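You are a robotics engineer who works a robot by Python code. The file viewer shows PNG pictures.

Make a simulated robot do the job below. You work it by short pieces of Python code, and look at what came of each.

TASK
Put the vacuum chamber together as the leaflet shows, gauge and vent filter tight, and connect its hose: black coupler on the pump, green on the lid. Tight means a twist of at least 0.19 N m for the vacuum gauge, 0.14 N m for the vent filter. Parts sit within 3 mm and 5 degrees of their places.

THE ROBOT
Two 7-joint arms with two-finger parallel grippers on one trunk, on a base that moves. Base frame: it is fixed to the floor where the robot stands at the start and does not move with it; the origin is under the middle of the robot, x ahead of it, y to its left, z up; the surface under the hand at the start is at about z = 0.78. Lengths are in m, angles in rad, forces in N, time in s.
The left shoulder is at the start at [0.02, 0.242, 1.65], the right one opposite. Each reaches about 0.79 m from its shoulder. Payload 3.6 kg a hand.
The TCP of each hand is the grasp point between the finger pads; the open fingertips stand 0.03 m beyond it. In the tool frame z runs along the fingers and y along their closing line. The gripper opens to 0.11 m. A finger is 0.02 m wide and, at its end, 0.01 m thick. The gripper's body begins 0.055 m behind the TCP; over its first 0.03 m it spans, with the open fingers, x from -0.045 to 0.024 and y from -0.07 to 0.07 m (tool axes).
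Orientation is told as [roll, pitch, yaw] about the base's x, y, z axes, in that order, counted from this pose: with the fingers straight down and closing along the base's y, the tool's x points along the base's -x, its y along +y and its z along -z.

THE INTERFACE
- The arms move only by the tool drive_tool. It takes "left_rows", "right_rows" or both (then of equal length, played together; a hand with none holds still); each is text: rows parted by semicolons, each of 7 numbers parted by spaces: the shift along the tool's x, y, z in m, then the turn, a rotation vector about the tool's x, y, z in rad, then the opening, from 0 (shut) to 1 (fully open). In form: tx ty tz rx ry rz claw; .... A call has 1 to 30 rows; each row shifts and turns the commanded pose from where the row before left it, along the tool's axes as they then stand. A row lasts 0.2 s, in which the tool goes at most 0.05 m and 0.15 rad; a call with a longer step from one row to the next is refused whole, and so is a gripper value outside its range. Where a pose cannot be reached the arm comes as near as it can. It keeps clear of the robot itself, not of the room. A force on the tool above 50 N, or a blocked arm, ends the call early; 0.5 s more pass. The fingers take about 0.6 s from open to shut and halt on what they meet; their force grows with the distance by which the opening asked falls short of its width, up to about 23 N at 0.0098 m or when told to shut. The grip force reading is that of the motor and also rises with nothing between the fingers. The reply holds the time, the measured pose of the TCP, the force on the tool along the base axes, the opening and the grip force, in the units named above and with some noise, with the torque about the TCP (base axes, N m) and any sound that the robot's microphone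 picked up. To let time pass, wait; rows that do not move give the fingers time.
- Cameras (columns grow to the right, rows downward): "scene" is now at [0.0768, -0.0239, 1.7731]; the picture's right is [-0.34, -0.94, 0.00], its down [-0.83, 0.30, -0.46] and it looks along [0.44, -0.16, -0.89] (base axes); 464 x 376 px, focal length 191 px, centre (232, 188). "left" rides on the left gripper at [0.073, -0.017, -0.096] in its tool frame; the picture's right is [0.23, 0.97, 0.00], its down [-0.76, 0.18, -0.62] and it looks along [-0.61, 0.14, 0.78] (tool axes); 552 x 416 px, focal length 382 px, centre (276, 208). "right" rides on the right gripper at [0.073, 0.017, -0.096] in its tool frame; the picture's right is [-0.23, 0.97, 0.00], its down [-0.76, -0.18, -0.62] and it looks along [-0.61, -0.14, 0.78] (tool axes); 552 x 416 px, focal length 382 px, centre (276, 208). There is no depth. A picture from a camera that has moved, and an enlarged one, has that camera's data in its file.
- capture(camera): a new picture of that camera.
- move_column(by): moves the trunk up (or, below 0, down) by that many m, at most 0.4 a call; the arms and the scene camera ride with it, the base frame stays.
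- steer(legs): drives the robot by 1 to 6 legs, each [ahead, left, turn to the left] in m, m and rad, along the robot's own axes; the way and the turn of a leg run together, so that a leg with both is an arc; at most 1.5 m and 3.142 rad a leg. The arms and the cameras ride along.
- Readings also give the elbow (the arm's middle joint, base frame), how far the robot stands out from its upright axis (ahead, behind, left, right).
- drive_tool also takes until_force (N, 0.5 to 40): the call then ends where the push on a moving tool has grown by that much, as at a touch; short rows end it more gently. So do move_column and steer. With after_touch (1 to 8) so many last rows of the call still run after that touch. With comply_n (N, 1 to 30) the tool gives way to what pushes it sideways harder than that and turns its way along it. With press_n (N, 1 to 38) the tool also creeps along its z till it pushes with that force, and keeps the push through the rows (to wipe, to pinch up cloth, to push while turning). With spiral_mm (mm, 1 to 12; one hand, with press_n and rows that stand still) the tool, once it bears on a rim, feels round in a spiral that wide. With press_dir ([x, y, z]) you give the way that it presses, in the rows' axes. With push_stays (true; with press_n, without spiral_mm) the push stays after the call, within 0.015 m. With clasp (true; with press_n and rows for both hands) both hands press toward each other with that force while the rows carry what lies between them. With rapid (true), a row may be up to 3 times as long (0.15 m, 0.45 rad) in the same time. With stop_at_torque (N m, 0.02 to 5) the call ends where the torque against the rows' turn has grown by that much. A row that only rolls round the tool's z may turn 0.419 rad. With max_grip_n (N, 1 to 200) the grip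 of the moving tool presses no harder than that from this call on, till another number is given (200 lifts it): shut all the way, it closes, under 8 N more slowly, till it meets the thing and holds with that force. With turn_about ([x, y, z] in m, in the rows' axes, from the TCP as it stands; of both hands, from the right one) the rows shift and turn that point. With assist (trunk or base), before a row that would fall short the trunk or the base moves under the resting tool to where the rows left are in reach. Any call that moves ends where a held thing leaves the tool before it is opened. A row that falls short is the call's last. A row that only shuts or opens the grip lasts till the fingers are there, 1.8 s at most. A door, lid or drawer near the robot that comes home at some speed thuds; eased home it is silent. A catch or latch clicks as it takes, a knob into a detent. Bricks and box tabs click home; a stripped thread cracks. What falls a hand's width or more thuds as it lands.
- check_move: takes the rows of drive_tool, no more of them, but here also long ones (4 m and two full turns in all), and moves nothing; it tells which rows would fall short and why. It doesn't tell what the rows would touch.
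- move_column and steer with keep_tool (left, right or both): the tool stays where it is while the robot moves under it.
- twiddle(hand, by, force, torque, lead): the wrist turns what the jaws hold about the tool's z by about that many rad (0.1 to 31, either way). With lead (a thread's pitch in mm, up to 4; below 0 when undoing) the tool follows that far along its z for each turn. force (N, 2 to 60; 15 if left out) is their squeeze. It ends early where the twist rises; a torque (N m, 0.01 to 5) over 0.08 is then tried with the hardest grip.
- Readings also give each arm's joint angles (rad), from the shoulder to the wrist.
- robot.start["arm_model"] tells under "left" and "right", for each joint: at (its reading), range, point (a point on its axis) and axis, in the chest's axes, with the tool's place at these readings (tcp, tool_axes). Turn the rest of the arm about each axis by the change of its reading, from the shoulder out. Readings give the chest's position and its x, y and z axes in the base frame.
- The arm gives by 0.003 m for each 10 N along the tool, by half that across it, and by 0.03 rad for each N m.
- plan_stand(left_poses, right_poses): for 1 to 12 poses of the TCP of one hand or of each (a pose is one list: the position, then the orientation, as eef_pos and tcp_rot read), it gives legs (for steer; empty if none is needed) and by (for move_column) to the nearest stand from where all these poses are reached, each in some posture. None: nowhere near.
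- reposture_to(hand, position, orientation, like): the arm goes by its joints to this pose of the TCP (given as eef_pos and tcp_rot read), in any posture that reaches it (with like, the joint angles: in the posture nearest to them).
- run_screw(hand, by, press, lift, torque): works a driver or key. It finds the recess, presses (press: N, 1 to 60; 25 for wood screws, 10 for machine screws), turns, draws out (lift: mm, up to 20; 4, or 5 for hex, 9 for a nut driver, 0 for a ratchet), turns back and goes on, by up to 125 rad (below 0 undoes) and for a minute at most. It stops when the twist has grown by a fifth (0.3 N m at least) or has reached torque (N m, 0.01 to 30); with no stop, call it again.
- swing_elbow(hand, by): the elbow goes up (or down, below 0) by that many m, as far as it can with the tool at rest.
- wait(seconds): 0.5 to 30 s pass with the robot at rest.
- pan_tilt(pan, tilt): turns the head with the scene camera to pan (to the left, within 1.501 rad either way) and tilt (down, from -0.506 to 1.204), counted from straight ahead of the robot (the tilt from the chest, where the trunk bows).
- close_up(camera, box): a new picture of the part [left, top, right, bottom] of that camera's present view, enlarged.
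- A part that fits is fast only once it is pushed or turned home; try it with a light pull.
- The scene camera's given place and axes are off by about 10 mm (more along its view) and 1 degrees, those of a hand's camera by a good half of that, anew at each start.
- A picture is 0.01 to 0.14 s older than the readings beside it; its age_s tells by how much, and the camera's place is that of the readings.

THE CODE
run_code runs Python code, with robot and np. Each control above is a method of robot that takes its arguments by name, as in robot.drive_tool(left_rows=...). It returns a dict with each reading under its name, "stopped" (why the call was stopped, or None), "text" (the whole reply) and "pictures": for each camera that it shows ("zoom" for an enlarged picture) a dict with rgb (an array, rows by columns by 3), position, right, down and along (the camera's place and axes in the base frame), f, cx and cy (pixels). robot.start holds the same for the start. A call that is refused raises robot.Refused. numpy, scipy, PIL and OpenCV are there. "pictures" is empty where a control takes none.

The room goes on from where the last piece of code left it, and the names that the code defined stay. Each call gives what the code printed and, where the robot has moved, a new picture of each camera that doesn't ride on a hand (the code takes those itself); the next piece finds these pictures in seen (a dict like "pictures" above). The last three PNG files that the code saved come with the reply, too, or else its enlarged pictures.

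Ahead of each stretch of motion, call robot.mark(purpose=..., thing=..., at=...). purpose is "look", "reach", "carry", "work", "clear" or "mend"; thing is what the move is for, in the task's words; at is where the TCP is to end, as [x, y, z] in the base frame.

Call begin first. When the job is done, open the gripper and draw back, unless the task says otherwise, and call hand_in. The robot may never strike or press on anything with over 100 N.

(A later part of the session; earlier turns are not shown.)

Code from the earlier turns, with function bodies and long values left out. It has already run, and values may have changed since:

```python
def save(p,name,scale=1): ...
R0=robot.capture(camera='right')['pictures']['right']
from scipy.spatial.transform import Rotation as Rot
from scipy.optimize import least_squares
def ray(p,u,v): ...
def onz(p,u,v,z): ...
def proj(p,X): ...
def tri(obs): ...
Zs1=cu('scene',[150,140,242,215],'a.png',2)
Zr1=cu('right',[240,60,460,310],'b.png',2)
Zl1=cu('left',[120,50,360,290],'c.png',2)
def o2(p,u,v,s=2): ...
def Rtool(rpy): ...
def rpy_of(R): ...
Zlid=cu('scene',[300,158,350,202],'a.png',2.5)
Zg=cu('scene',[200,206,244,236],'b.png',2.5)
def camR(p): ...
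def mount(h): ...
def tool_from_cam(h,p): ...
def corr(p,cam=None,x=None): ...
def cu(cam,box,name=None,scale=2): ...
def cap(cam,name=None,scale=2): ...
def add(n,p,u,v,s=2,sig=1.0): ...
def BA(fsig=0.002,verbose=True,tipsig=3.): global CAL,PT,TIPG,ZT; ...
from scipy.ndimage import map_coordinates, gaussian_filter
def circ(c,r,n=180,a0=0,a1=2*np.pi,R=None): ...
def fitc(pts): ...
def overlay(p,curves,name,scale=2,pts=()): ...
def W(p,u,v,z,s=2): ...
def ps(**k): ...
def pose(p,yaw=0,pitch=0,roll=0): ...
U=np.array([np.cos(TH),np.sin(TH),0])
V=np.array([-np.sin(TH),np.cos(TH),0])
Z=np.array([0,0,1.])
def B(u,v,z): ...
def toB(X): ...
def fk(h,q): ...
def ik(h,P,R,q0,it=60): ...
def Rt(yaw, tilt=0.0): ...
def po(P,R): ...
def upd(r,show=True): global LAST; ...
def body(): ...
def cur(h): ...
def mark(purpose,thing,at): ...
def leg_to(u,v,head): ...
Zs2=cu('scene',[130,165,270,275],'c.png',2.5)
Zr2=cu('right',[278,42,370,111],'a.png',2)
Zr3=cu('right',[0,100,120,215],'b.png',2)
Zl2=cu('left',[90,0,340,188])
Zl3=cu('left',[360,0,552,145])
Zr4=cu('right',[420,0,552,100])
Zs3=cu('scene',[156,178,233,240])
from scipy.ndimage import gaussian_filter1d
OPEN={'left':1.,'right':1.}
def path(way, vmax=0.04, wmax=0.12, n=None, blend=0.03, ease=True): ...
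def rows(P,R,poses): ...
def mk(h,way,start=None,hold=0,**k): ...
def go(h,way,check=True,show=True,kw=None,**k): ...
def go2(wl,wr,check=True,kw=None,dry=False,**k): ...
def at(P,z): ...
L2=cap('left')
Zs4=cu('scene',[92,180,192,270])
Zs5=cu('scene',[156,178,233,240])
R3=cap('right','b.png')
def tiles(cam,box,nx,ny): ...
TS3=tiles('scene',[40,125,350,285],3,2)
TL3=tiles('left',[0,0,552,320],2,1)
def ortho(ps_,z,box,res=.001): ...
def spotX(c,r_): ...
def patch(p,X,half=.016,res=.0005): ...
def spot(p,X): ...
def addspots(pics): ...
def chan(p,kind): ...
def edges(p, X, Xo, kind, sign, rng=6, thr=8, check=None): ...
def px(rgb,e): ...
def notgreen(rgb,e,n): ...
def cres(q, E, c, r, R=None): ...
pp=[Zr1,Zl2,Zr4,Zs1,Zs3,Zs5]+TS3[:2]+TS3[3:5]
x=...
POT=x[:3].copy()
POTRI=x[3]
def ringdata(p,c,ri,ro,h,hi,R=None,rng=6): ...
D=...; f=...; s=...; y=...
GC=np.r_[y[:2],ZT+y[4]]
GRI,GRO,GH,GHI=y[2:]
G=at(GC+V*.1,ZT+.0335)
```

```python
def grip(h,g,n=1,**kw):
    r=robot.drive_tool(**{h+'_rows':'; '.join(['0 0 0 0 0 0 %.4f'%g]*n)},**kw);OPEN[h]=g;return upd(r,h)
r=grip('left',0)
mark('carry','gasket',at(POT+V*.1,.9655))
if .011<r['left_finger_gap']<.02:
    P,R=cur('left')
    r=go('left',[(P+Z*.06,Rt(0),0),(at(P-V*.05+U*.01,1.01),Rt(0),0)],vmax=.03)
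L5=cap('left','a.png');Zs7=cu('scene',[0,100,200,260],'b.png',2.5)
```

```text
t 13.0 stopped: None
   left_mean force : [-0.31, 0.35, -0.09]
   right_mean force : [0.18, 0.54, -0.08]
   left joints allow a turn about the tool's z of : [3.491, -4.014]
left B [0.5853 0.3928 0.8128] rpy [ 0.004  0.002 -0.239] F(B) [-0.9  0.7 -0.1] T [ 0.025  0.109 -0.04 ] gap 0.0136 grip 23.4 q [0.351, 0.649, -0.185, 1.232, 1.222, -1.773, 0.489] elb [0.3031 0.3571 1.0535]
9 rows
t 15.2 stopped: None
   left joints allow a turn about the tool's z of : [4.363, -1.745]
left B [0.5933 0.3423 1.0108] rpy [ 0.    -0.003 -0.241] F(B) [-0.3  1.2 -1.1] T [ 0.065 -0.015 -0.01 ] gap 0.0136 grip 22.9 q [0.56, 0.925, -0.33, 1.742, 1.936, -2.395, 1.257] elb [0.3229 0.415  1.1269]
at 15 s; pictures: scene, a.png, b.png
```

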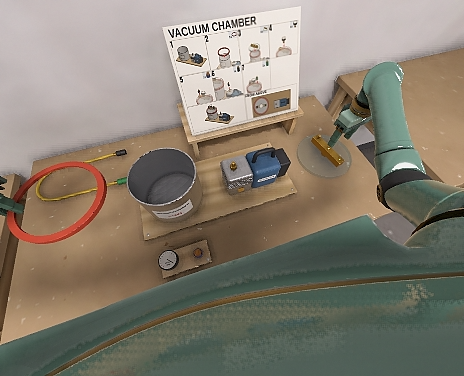

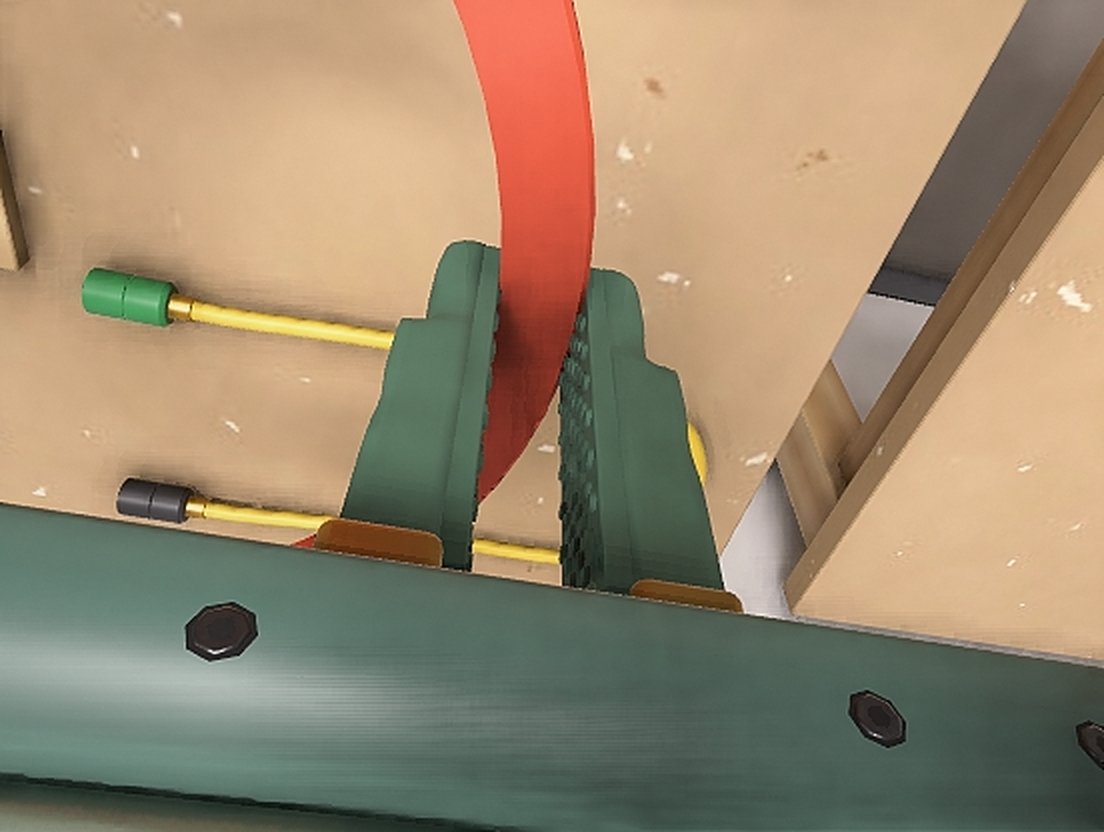

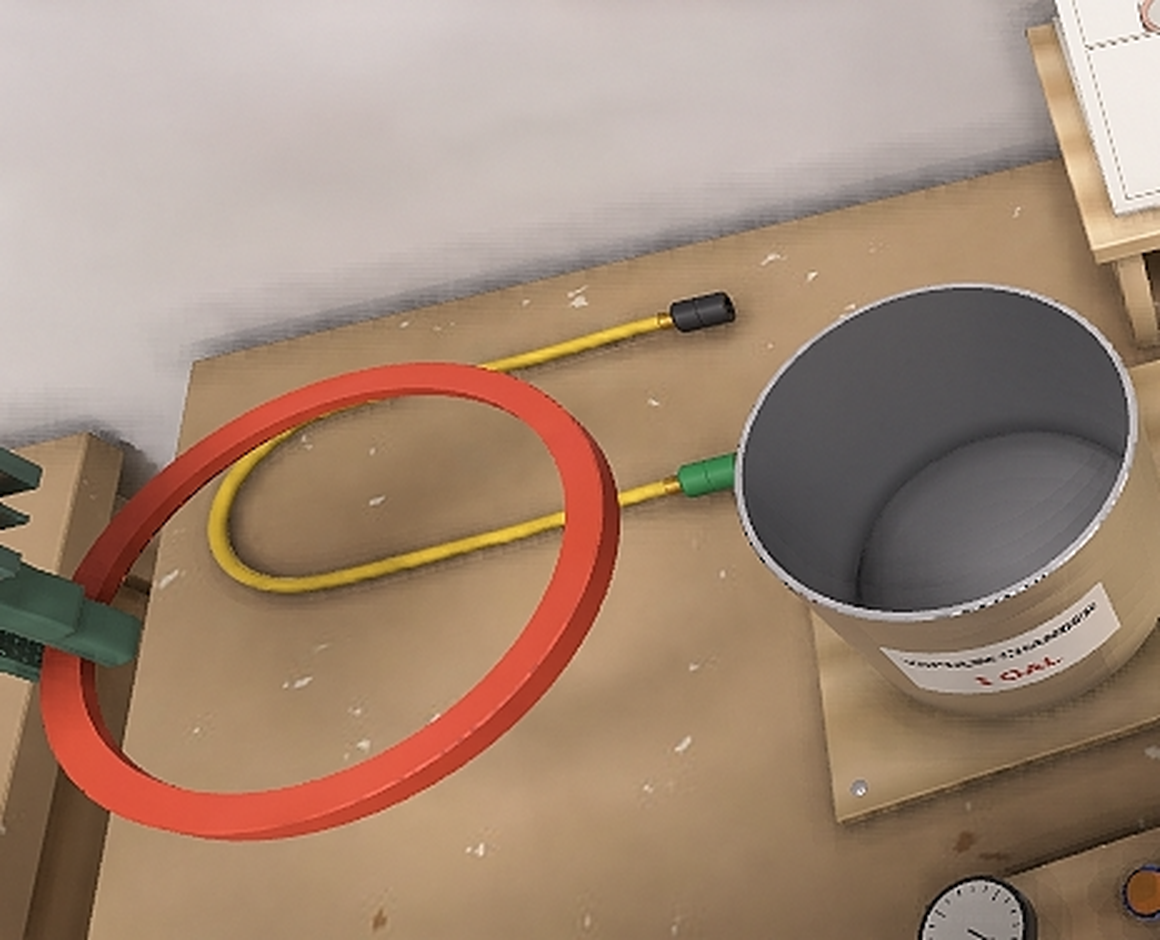

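```python
def fitring(pics,c0,w0=(0,0),verbose=True):
    x=np.r_[c0,w0]
    for it in range(4):
        Rr=Rot.from_rotvec([x[3],x[4],0]).as_matrix()
        D=sum([ringdata(p,x[:3],GRI,GRO,GH,GHI,R=Rr,rng=[14,8,4,3][it]) for p in pics],[])
        D=[d for d in D if not(d[2]<0 and d[3]==0)]
        def f(x):
            Rr=Rot.from_rotvec([x[3],x[4],0]).as_matrix()
            return [cres(q,E,x[:3]-Rr[:,2]*(1-top)*(GH if sg>0 else GHI),GRO if sg>0 else GRI,Rr) for q,E,sg,top in D]
        s=least_squares(lambda x:np.concatenate(f(x)),x,loss='soft_l1',f_scale=.0004);x=s.x
    Rr=Rot.from_rotvec([x[3],x[4],0]).as_matrix()
    if verbose: print('ring B',toB(x[:3]),'normal B',toB(Rr[:,2]),'res',np.median(np.abs(s.fun)),[(d[0]['cam'][0],d[2],d[3],len(e),round(float(np.median(e))*1000,1)) for d,e in zip(D,f(x))])
    return x[:3],Rr
P,R=cur('left');print('tcp',toB(P))
Zs8=cu('scene',[0,152,115,250])
c,Rr=fitring([Zs8,L5],P-V*.1-Z*.021)
c,Rr=fitring([Zs8],c)
overlay(Zs8,[circ(c,GRI,R=Rr),circ(c,GRO,R=Rr),circ(c-Rr[:,2]*GHI,GRI,R=Rr),circ(c-Rr[:,2]*GH,GRO,R=Rr)],'a.png',2.5)
# pot again from this head position
def fitpot(pics,x0,free_z=False):
    x=np.array(x0)
    for it in range(3):
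        D=[(corr(p),edges(p,circ(x,POTRI),circ(x,POTRI+.001),'blue',1,rng=8 if it==0 else 4,thr=14,check=notgreen)[0]) for p in pics]
        k=3 if free_z else 2
        s=least_squares(lambda y:np.concatenate([cres(q,E,np.r_[y,x[k:]],POTRI) for q,E in D]),x[:k],loss='soft_l1',f_scale=.0005);x[:k]=s.x
    return x
Zs9=cu('scene',[118,140,208,213]);print(toB(POT),toB(fitpot([Zs9],POT)),toB(fitpot([Zs9],POT,True)))
TS4=tiles('scene',[20,120,360,290],3,2)
```

```text
tcp [0.5937 0.342  1.0104]
ring B [0.5934 0.2426 0.9919] normal B [-0.0027  0.0033  1.    ] res 0.0001680489236786098 [('s', 1, 1, 178, -0.0), ('s', 1, 0, 148, -0.2), ('s', -1, 1, 152, 0.0), ('l', 1, 1, 28, -0.9), ('l', -1, 1, 22, -0.1)]
ring B [0.5942 0.2434 0.9908] normal B [-0.005   0.0009  1.    ] res 0.00014808225708570072 [('s', 1, 1, 178, 0.0), ('s', 1, 0, 148, -0.0), ('s', -1, 1, 152, -0.0)]
[0.6179 0.0019 0.9398] [0.6185 0.0023 0.9398] [0.6183 0.0022 0.94  ]
at 15 s; pictures: a.png
```

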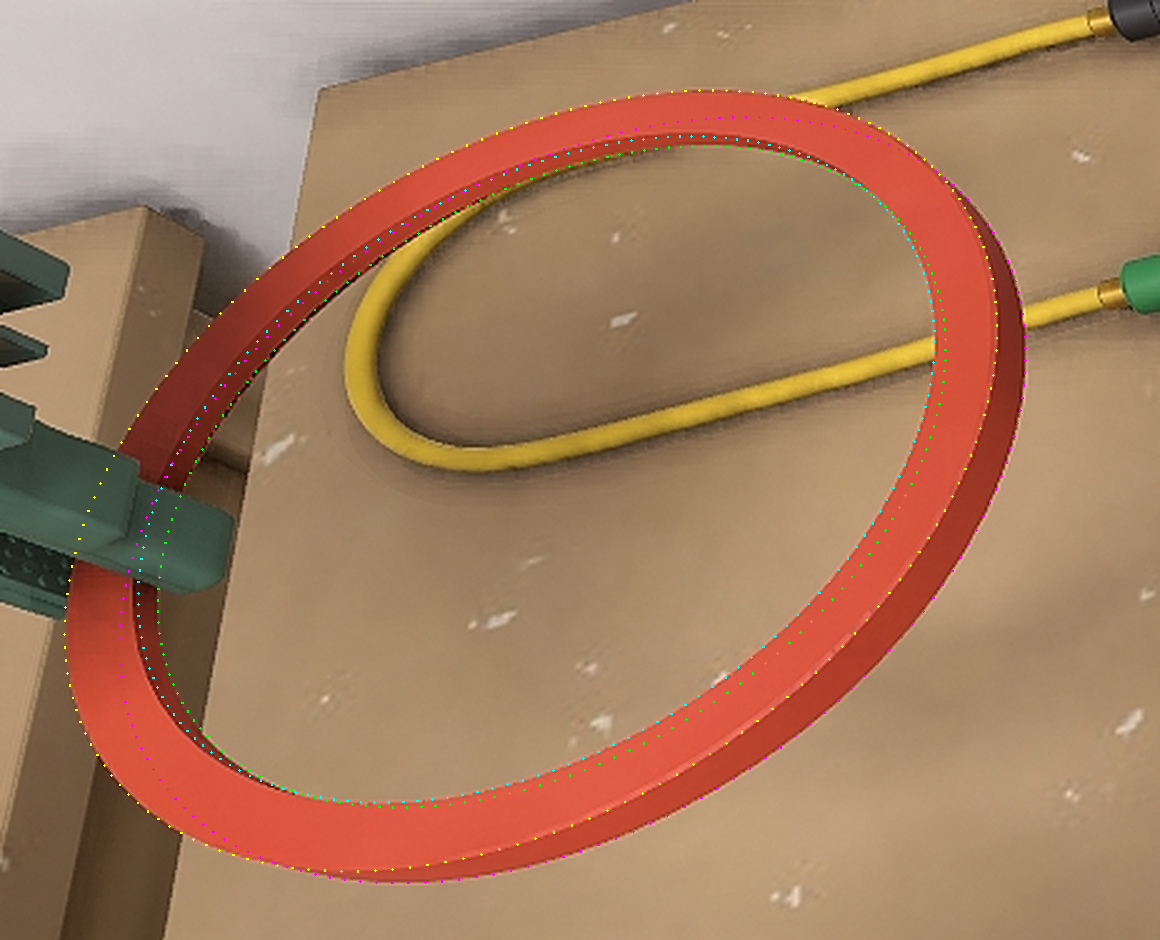

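```python
T=POT+V*.0993
r=go('left',[(at(T+V*.02,1.005),Rt(0),0),(at(T,.981),Rt(0),0)],vmax=.035,blend=.02)
Zs10=cu('scene',[108,132,212,216]);L6=cap('left','b.png')
P,R=cur('left');print('tcp',toB(P))
c,Rr=fitring([Zs10],P-V*.0993-Z*.0195)
overlay(Zs10,[circ(c,GRI,R=Rr),circ(c,GRO,R=Rr),circ(c-Rr[:,2]*GHI,GRI,R=Rr),circ(c-Rr[:,2]*GH,GRO,R=Rr),circ(POT,POTRI)],'a.png',2.5)
```

```text
9 rows
t 17.3 stopped: None
   left joints allow a turn about the tool's z of : [4.887, -1.222]
left B [0.6186 0.1038 0.9836] rpy [-0.007  0.001 -0.239] F(B) [ 0.2 -1.1 -0.8] T [ 0.128 -0.02  -0.02 ] gap 0.0136 grip 22.7 q [0.857, 0.503, -0.848, 1.733, 1.838, -2.405, 1.787] elb [0.4192 0.3011 1.1017]
tcp [0.617  0.1026 0.983 ]
ring B [0.6191 0.0034 0.9631] normal B [0.0033 0.0093 1.    ] res 0.00013750794866204674 [('s', 1, 1, 157, -0.0), ('s', 1, 0, 139, 0.0), ('s', -1, 1, 145, 0.0)]
at 17 s; pictures: scene, b.png, a.png
```

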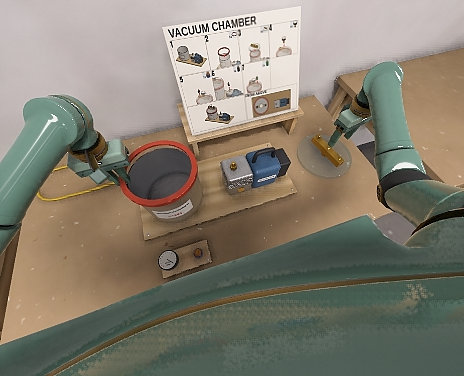

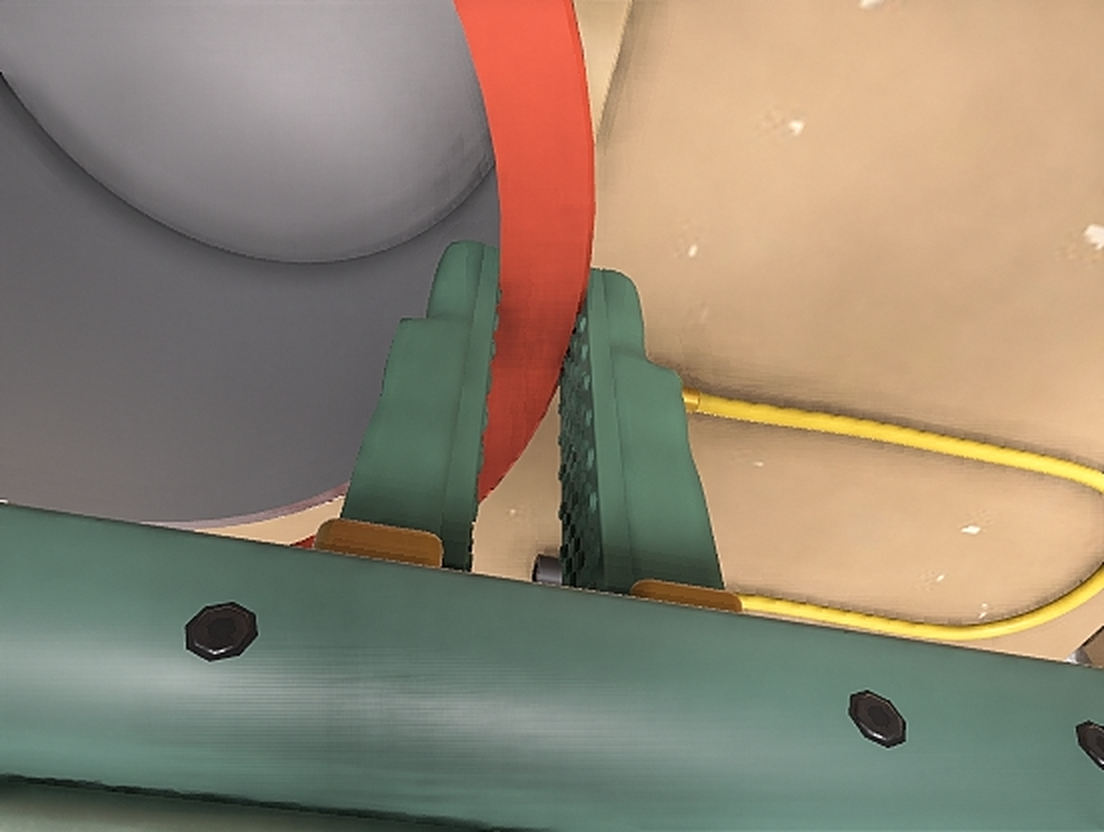

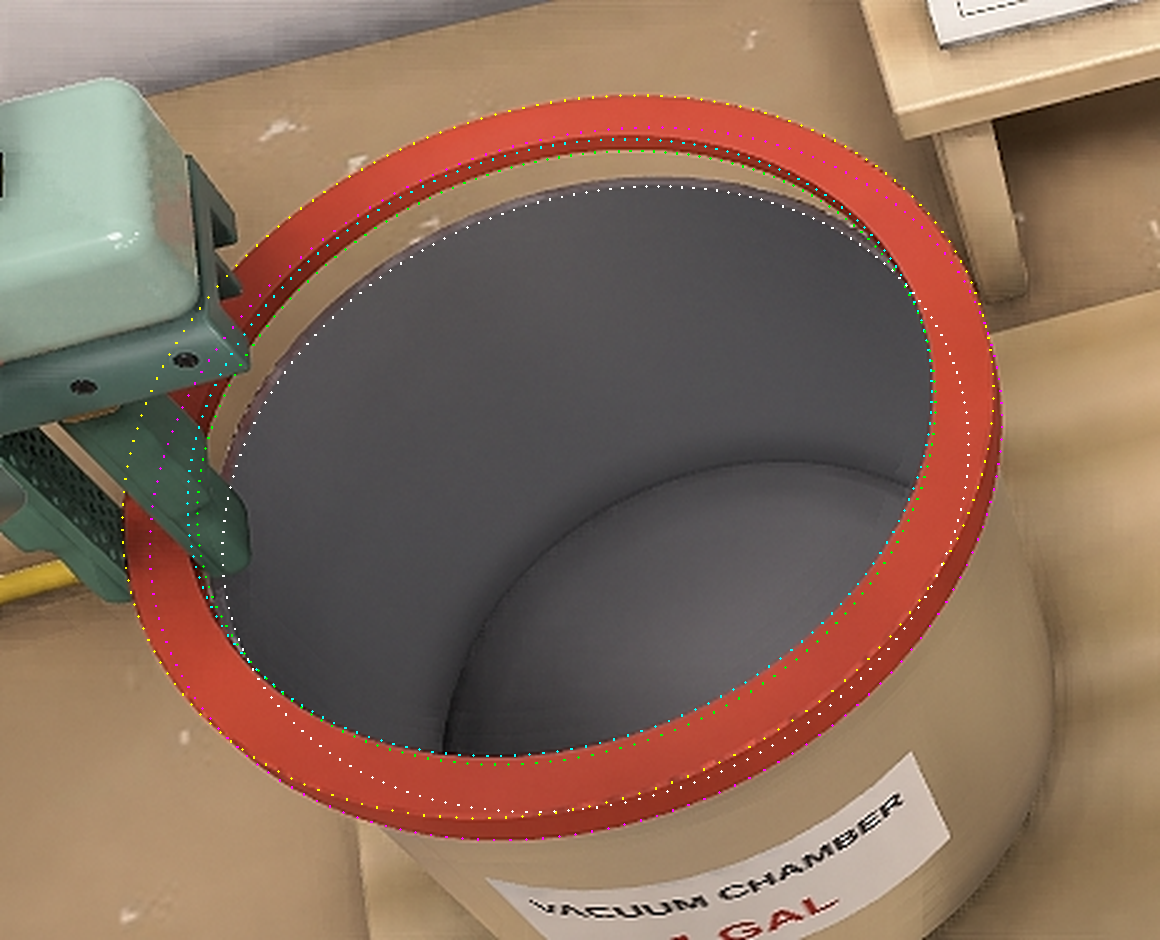

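```python
def rel(h,steps,kw=None,show=True):
    # steps: list of (dP base, rotvec base or None, opening or None)
    P,R=cur(h);ps_=[];p,Rr=P.copy(),R.copy();g=OPEN[h]
    for s in steps:
        p=p+s[0]
        if len(s)>1 and s[1] is not None: Rr=Rot.from_rotvec(s[1]).as_matrix()@Rr
        if len(s)>2 and s[2] is not None: g=s[2]
        ps_.append((p.copy(),Rr.copy(),g))
    r=robot.drive_tool(**{h+'_rows':rows(P,R,ps_)},**(kw or {}));OPEN[h]=g;return upd(r,h if show else False)
r=rel('left',[(B(-.0006,-.0011,-.005),U*.007)]+[(B(0,0,-.003),)]*6,kw=dict(until_force=6))
Zs11=cu('scene',[108,132,212,216])
P,R=cur('left');print('tcp',toB(P))
c,Rr=fitring([Zs11],P-V*.0993-Z*.0195)
overlay(Zs11,[circ(c,GRI,R=Rr),circ(c,GRO,R=Rr)],'a.png',2.5)
```

```text
t 19.3 stopped: stopped in row 7 (left hand): the force on the tool changed by as much as was asked; the commanded pose now lies on the row's line, as far along as the tool got
   left joints allow a turn about the tool's z of : [4.887, -1.222]
   stopped in row 7 (left hand) : the force on the tool changed by as much as was asked; the commanded pose now lies on the row's line, as far along as the tool got
left B [0.6197 0.1022 0.966 ] rpy [ 0.003  0.001 -0.236] F(B) [-0.7  1.6 -0.8] T [ 0.013  0.075 -0.08 ] gap 0.0136 grip 22.6 q [0.824, 0.483, -0.846, 1.707, 1.761, -2.37, 1.74] elb [0.4156 0.2995 1.0897]
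tcp [0.6176 0.101  0.9654]
ring B [0.6194 0.0019 0.9452] normal B [ 0.0004 -0.0007  1.    ] res 4.197741420811085e-06 [('s', 1, 1, 154, 0.0), ('s', 1, 0, 139, -0.0), ('s', -1, 1, 144, -0.0)]
at 19 s; pictures: scene, a.png
```

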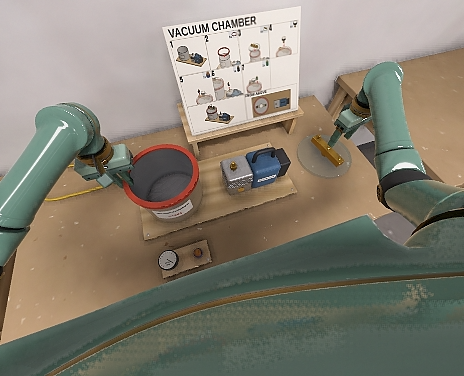

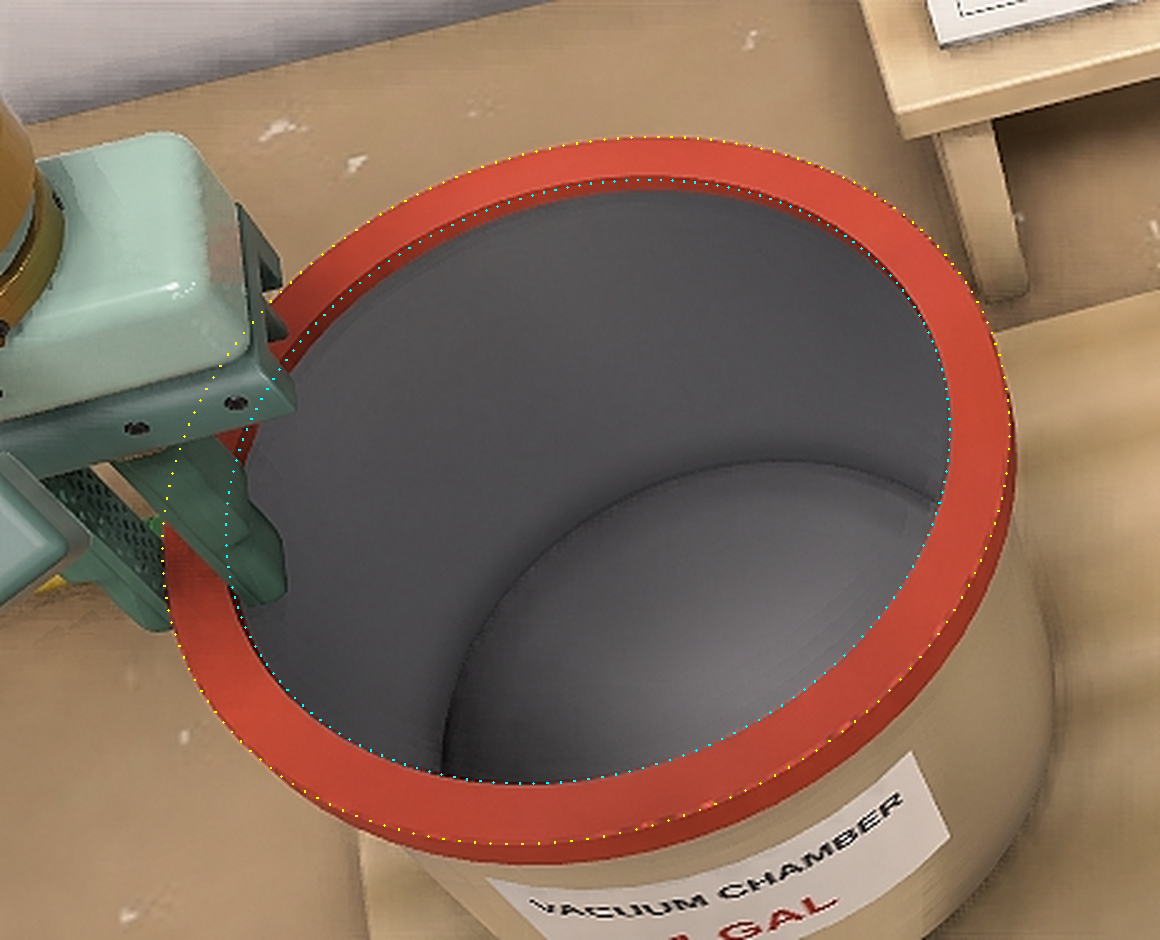

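```python
GTOP=c.copy()
Zr5=cu('right',[190,0,350,120],'a.png',2);Zr6=cu('right',[210,110,370,230],'b.png',2)
Zs12=cu('scene',[295,125,357,180],'c.png',2.5);R4=cap('right')
```

```text
at 19 s; pictures: a.png, b.png, c.png
```

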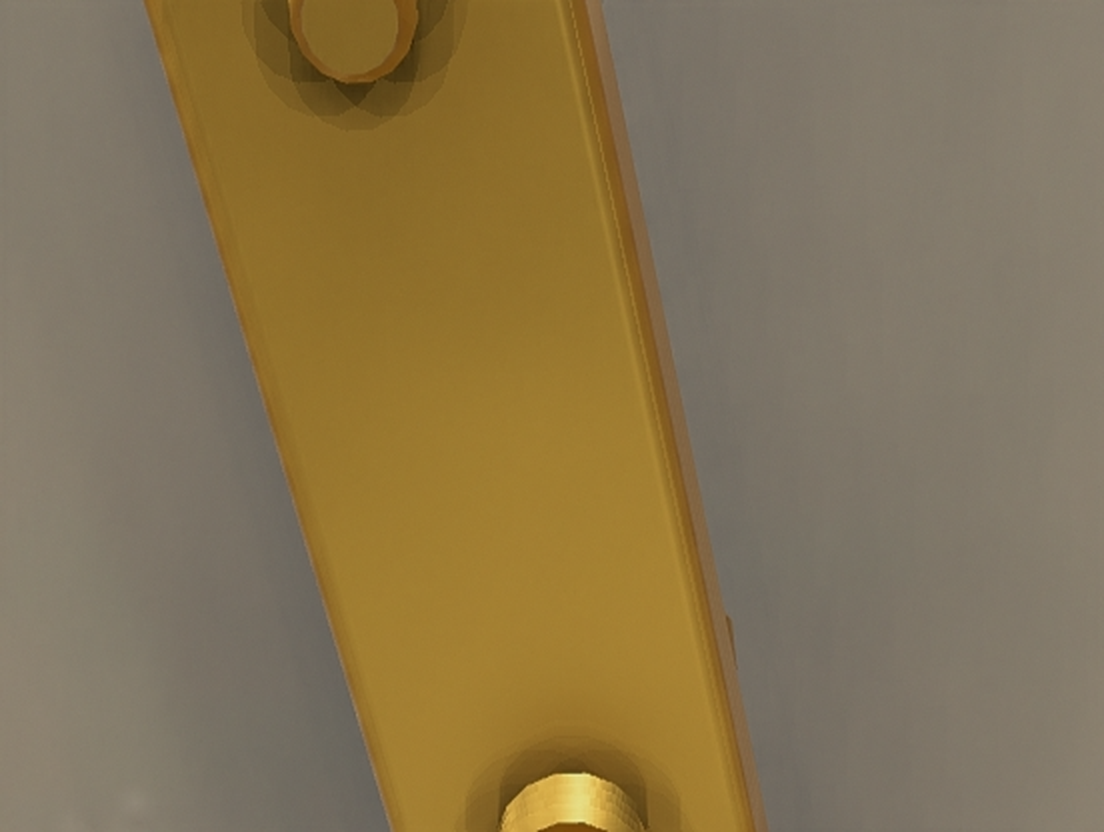

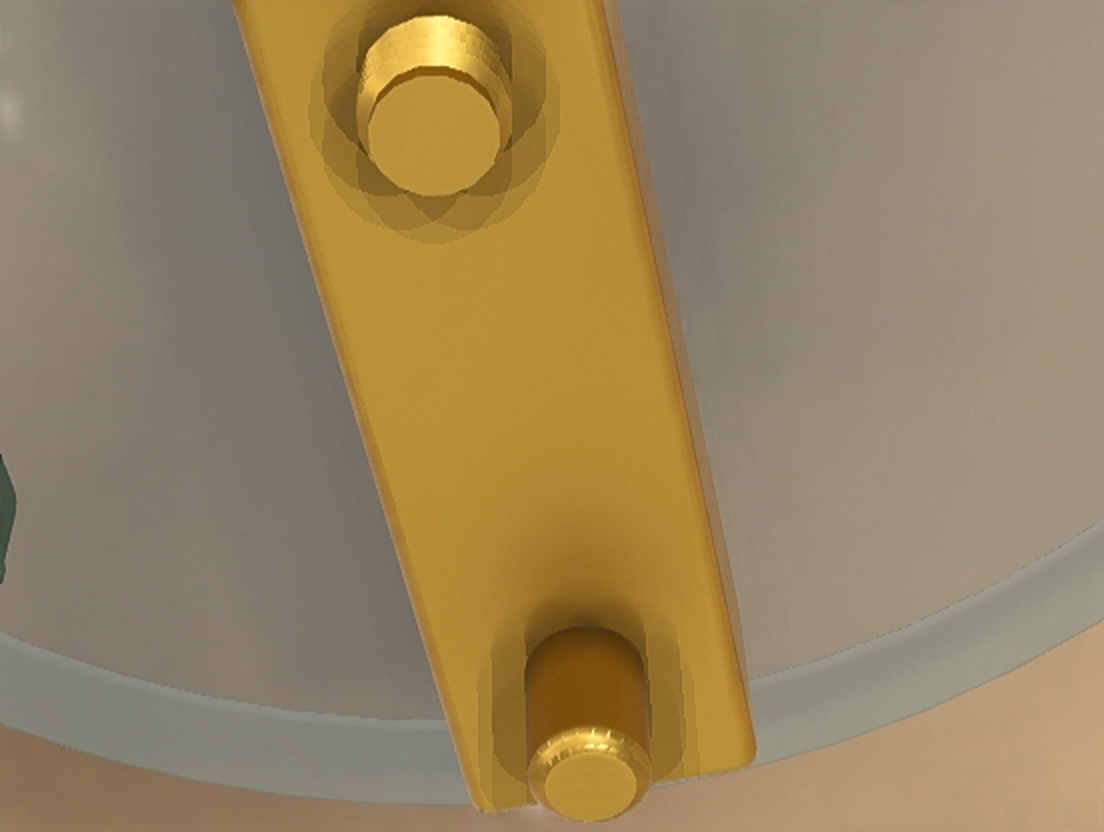

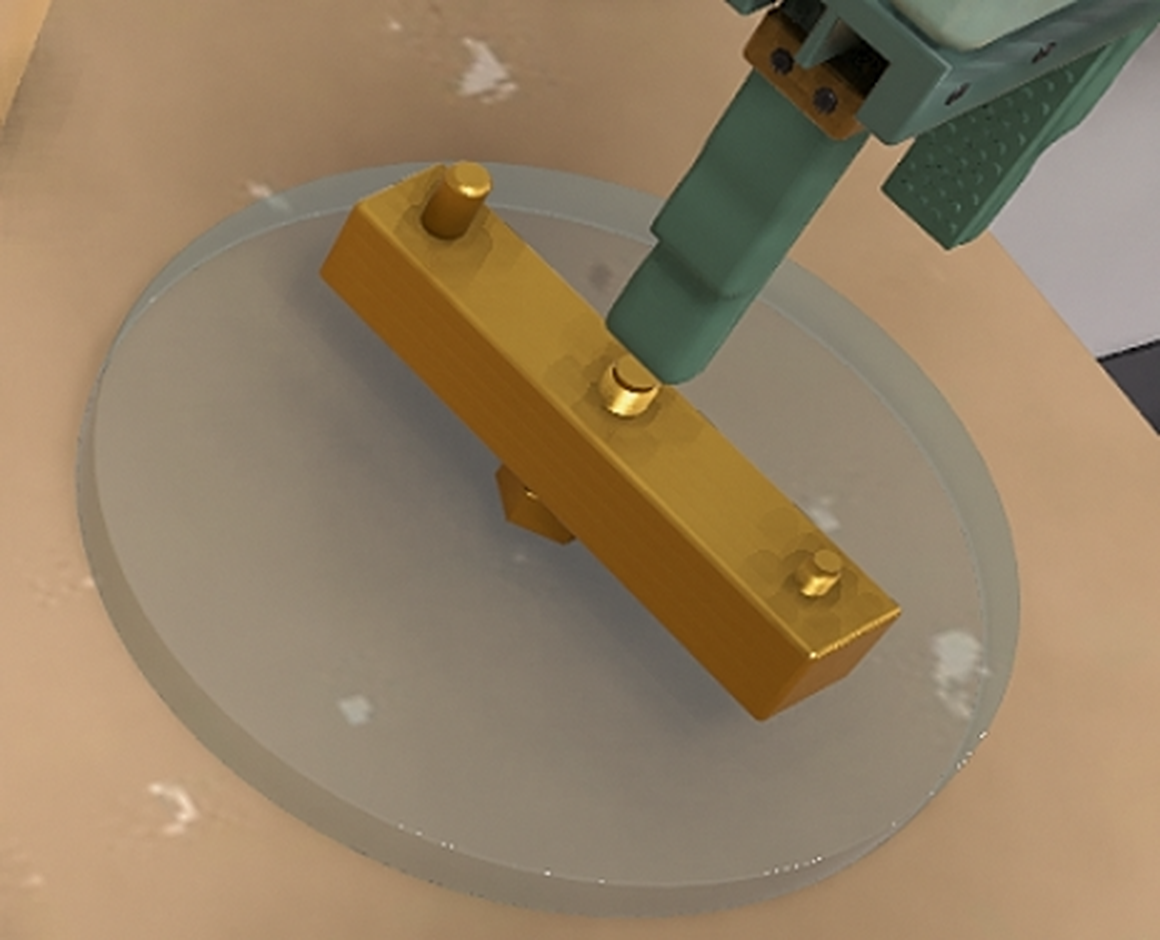

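```python
def T3(*obs):
    X,e=tri([(corr(p),u/s,v/s) for p,u,v,s in obs]); return X,np.round(np.array(e)*1000,1)
LF={'nip':T3((Zr6,589,786,2),(Zs12,470,177,2.5),(Zlid,538,190,2.5),(Zr3,181,577,2)),
'mid':T3((Zr6,434,136,2),(Zs12,632,373,2.5),(Zlid,636,380,2.5)),
'fil':T3((Zr5,351,14,2),(Zs12,826,560,2.5),(Zlid,749,570,2.5)),
'cFL':T3((Zr6,756,765,2),(Zs12,357,205,2.5),(Zlid,450,189,2.5),(Zr3,347,566,2)),
'cFR':T3((Zr6,480,813,2),(Zlid,533,170,2.5),(Zr3,236,614,2)),
'cFLb':T3((Zs12,319,272,2.5),(Zlid,414,238,2.5),(Zr3,406,496,2)),
}
for k,(X,e) in LF.items(): print(k,toB(X),e)
zb=LF['cFL'][0][2]
print('near corners',toB(W(Zs12,812,659,zb,2.5)),toB(W(Zs12,902,610,zb,2.5)))
print('disc top',[(z,toB(np.r_[fitc([W(R3,u,v,z) for u,v in [(181,80),(205,210),(270,330),(450,433),(545,450),(700,415),(880,220),(912,70)]])[0],z]),fitc([W(R3,u,v,z) for u,v in [(181,80),(205,210),(270,330),(450,433),(545,450),(700,415),(880,220),(912,70)]])[1]) for z in (.788,.790)])
Zg2=cu('scene',[155,235,215,283],'a.png',2.5)
```

```text
nip [ 0.6716 -0.6005  0.8454] [1.1 0.5 0.8 0.2]
mid [ 0.6135 -0.6119  0.8374] [0.5 0.4 0.2]
fil [ 0.5534 -0.6228  0.8378] [0.3 0.1 0.3]
cFL [ 0.6836 -0.5846  0.8297] [0.7 0.6 0.4 0.4]
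cFR [ 0.6888 -0.6108  0.8295] [0.8 0.8 0.1]
cFLb [ 0.6842 -0.5853  0.8045] [0.2 0.4 0.2]
near corners [ 0.5353 -0.6121  0.8297] [ 0.5403 -0.6385  0.8297]
disc top [(0.788, array([ 0.6137, -0.613 ,  0.788 ]), np.float64(0.11003534134278432)), (0.79, array([ 0.6129, -0.6129,  0.79  ]), np.float64(0.10908931802562669))]
at 19 s; pictures: a.png
```

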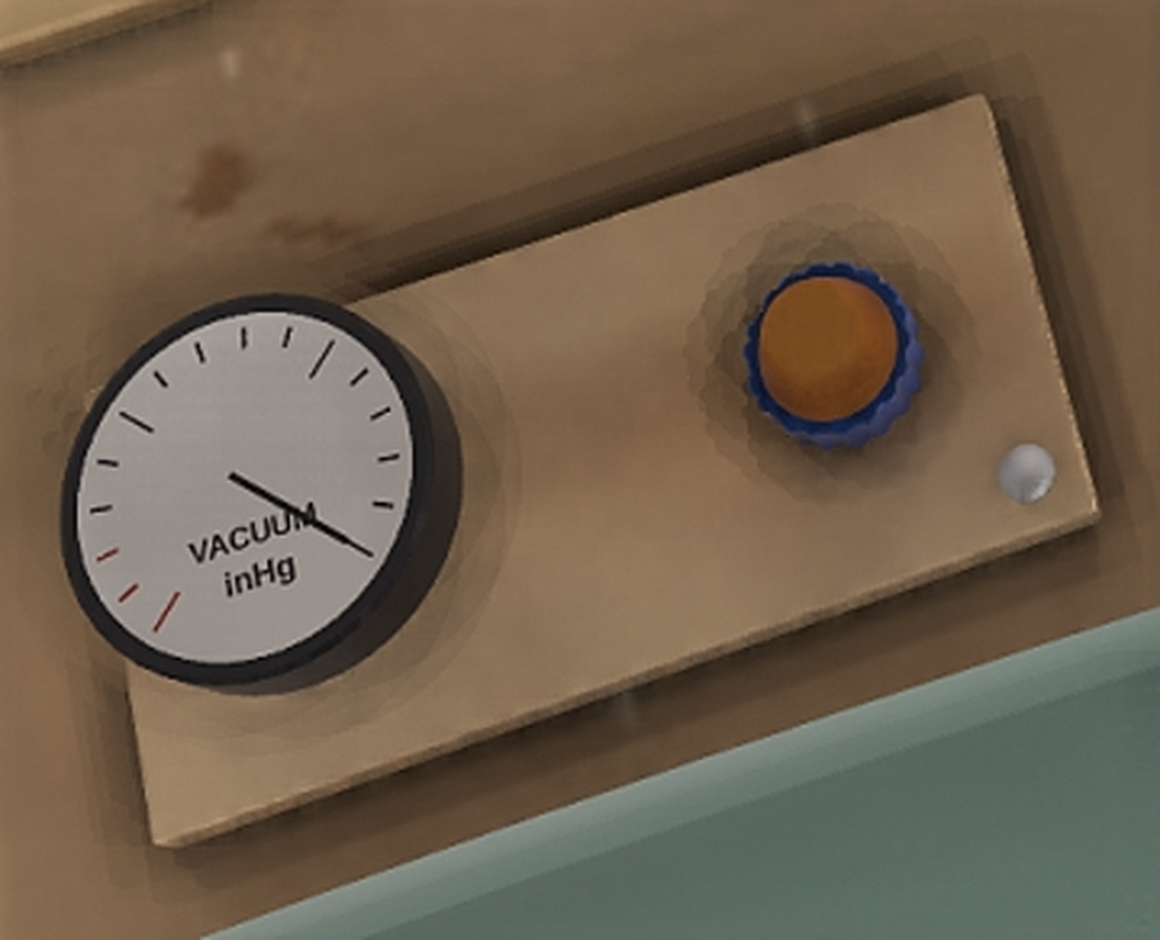

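```python
for n,o in {'tail':[(Zg,380,439,2.5),(Zg2,231,475,2.5)],'tip':[(Zg,474,517,2.5),(Zg2,373,555,2.5)],'face':[(Zg,390,449,2.5),(Zg2,244,487,2.5)],'red':[(Zg,313,532,2.5),(Zg2,155,631,2.5)],
 'blockFR':[(Zg,984,659,2.5),(Zg2,1099,510,2.5)],'blockBR':[(Zg,948,331,2.5),(Zg2,986,94,2.5),(R0,580,28,2)],'blockFL':[(Zg,237,723,2.5),(Zg2,157,843,2.5)],'ftop':[(Zg,806,461,2.5),(Zg2,818,333,2.5)],'fblue':[(Zg,807,483,2.5),(Zg2,829,351,2.5)]}.items():
    X,e=T3(*o);print(n,toB(X),e)
for z in (.83,.835,.84,.845):
    a=fitc([W(Zg2,u,v,z,2.5) for u,v in [(77,510),(118,382),(270,311),(380,361),(413,460),(370,592),(220,663),(120,625)]])
    b=fitc([W(R0,u,v,z) for u,v in [(779,2),(797,27),(822,34),(852,25),(872,2)]])
    c_=fitc([W(Zg,u,v,z,2.5) for u,v in [(264,455),(300,365),(390,328),(480,362),(515,440),(480,533),(390,570),(300,537)]])
    print(z,toB(np.r_[a[0],z]),a[1],toB(np.r_[b[0],z]),b[1],toB(np.r_[c_[0],z]),c_[1])
print('pump nipple',[(toB(X),e) for X,e in [T3((Zr2,578,527,2),(Zs2,831,316,2.5))]])
Zs13=cu('scene',[212,145,258,182],'a.png',2)
cu('scene',[252,34,300,72],'b.png',2.5);cu('scene',[180,76,262,128],'c.png',2.5)
```

```text
tail [0.3996 0.0514 0.8467] [0. 0.]
tip [0.3825 0.0341 0.8466] [0.2 0.2]
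face [0.3971 0.0496 0.8481] [0.1 0.1]
red [0.3818 0.0648 0.8481] [0. 0.]
blockFR [ 0.3635 -0.0636  0.7883] [0.2 0.2]
blockBR [ 0.4341 -0.0631  0.7846] [0.2 0.5 0.4]
blockFL [0.3629 0.0858 0.7896] [0.1 0.1]
ftop [ 0.3984 -0.0307  0.8161] [0.1 0.1]
fblue [ 0.3972 -0.0307  0.8061] [0. 0.]
0.83 [0.4016 0.054  0.83  ] 0.025076057023617267 [0.4002 0.0547 0.83  ] 0.024967385811375902 [0.4034 0.0507 0.83  ] 0.02467348660778317
0.835 [0.4005 0.0527 0.835 ] 0.024861522209486783 [0.3995 0.0531 0.835 ] 0.024667106651436288 [0.4017 0.0504 0.835 ] 0.024543094812441792
0.84 [0.3994 0.0514 0.84  ] 0.024646987395355594 [0.3988 0.0515 0.84  ] 0.024366827491489534 [0.4    0.0501 0.84  ] 0.024412703017096346
0.845 [0.3983 0.0501 0.845 ] 0.02443245258122678 [0.398  0.0499 0.845 ] 0.024066548331541357 [0.3983 0.0498 0.845 ] 0.024282311221753044
pump nipple [(array([ 0.6008, -0.2136,  0.9231]), array([1.3, 1.3]))]
at 19 s; pictures: a.png, b.png, c.png
```

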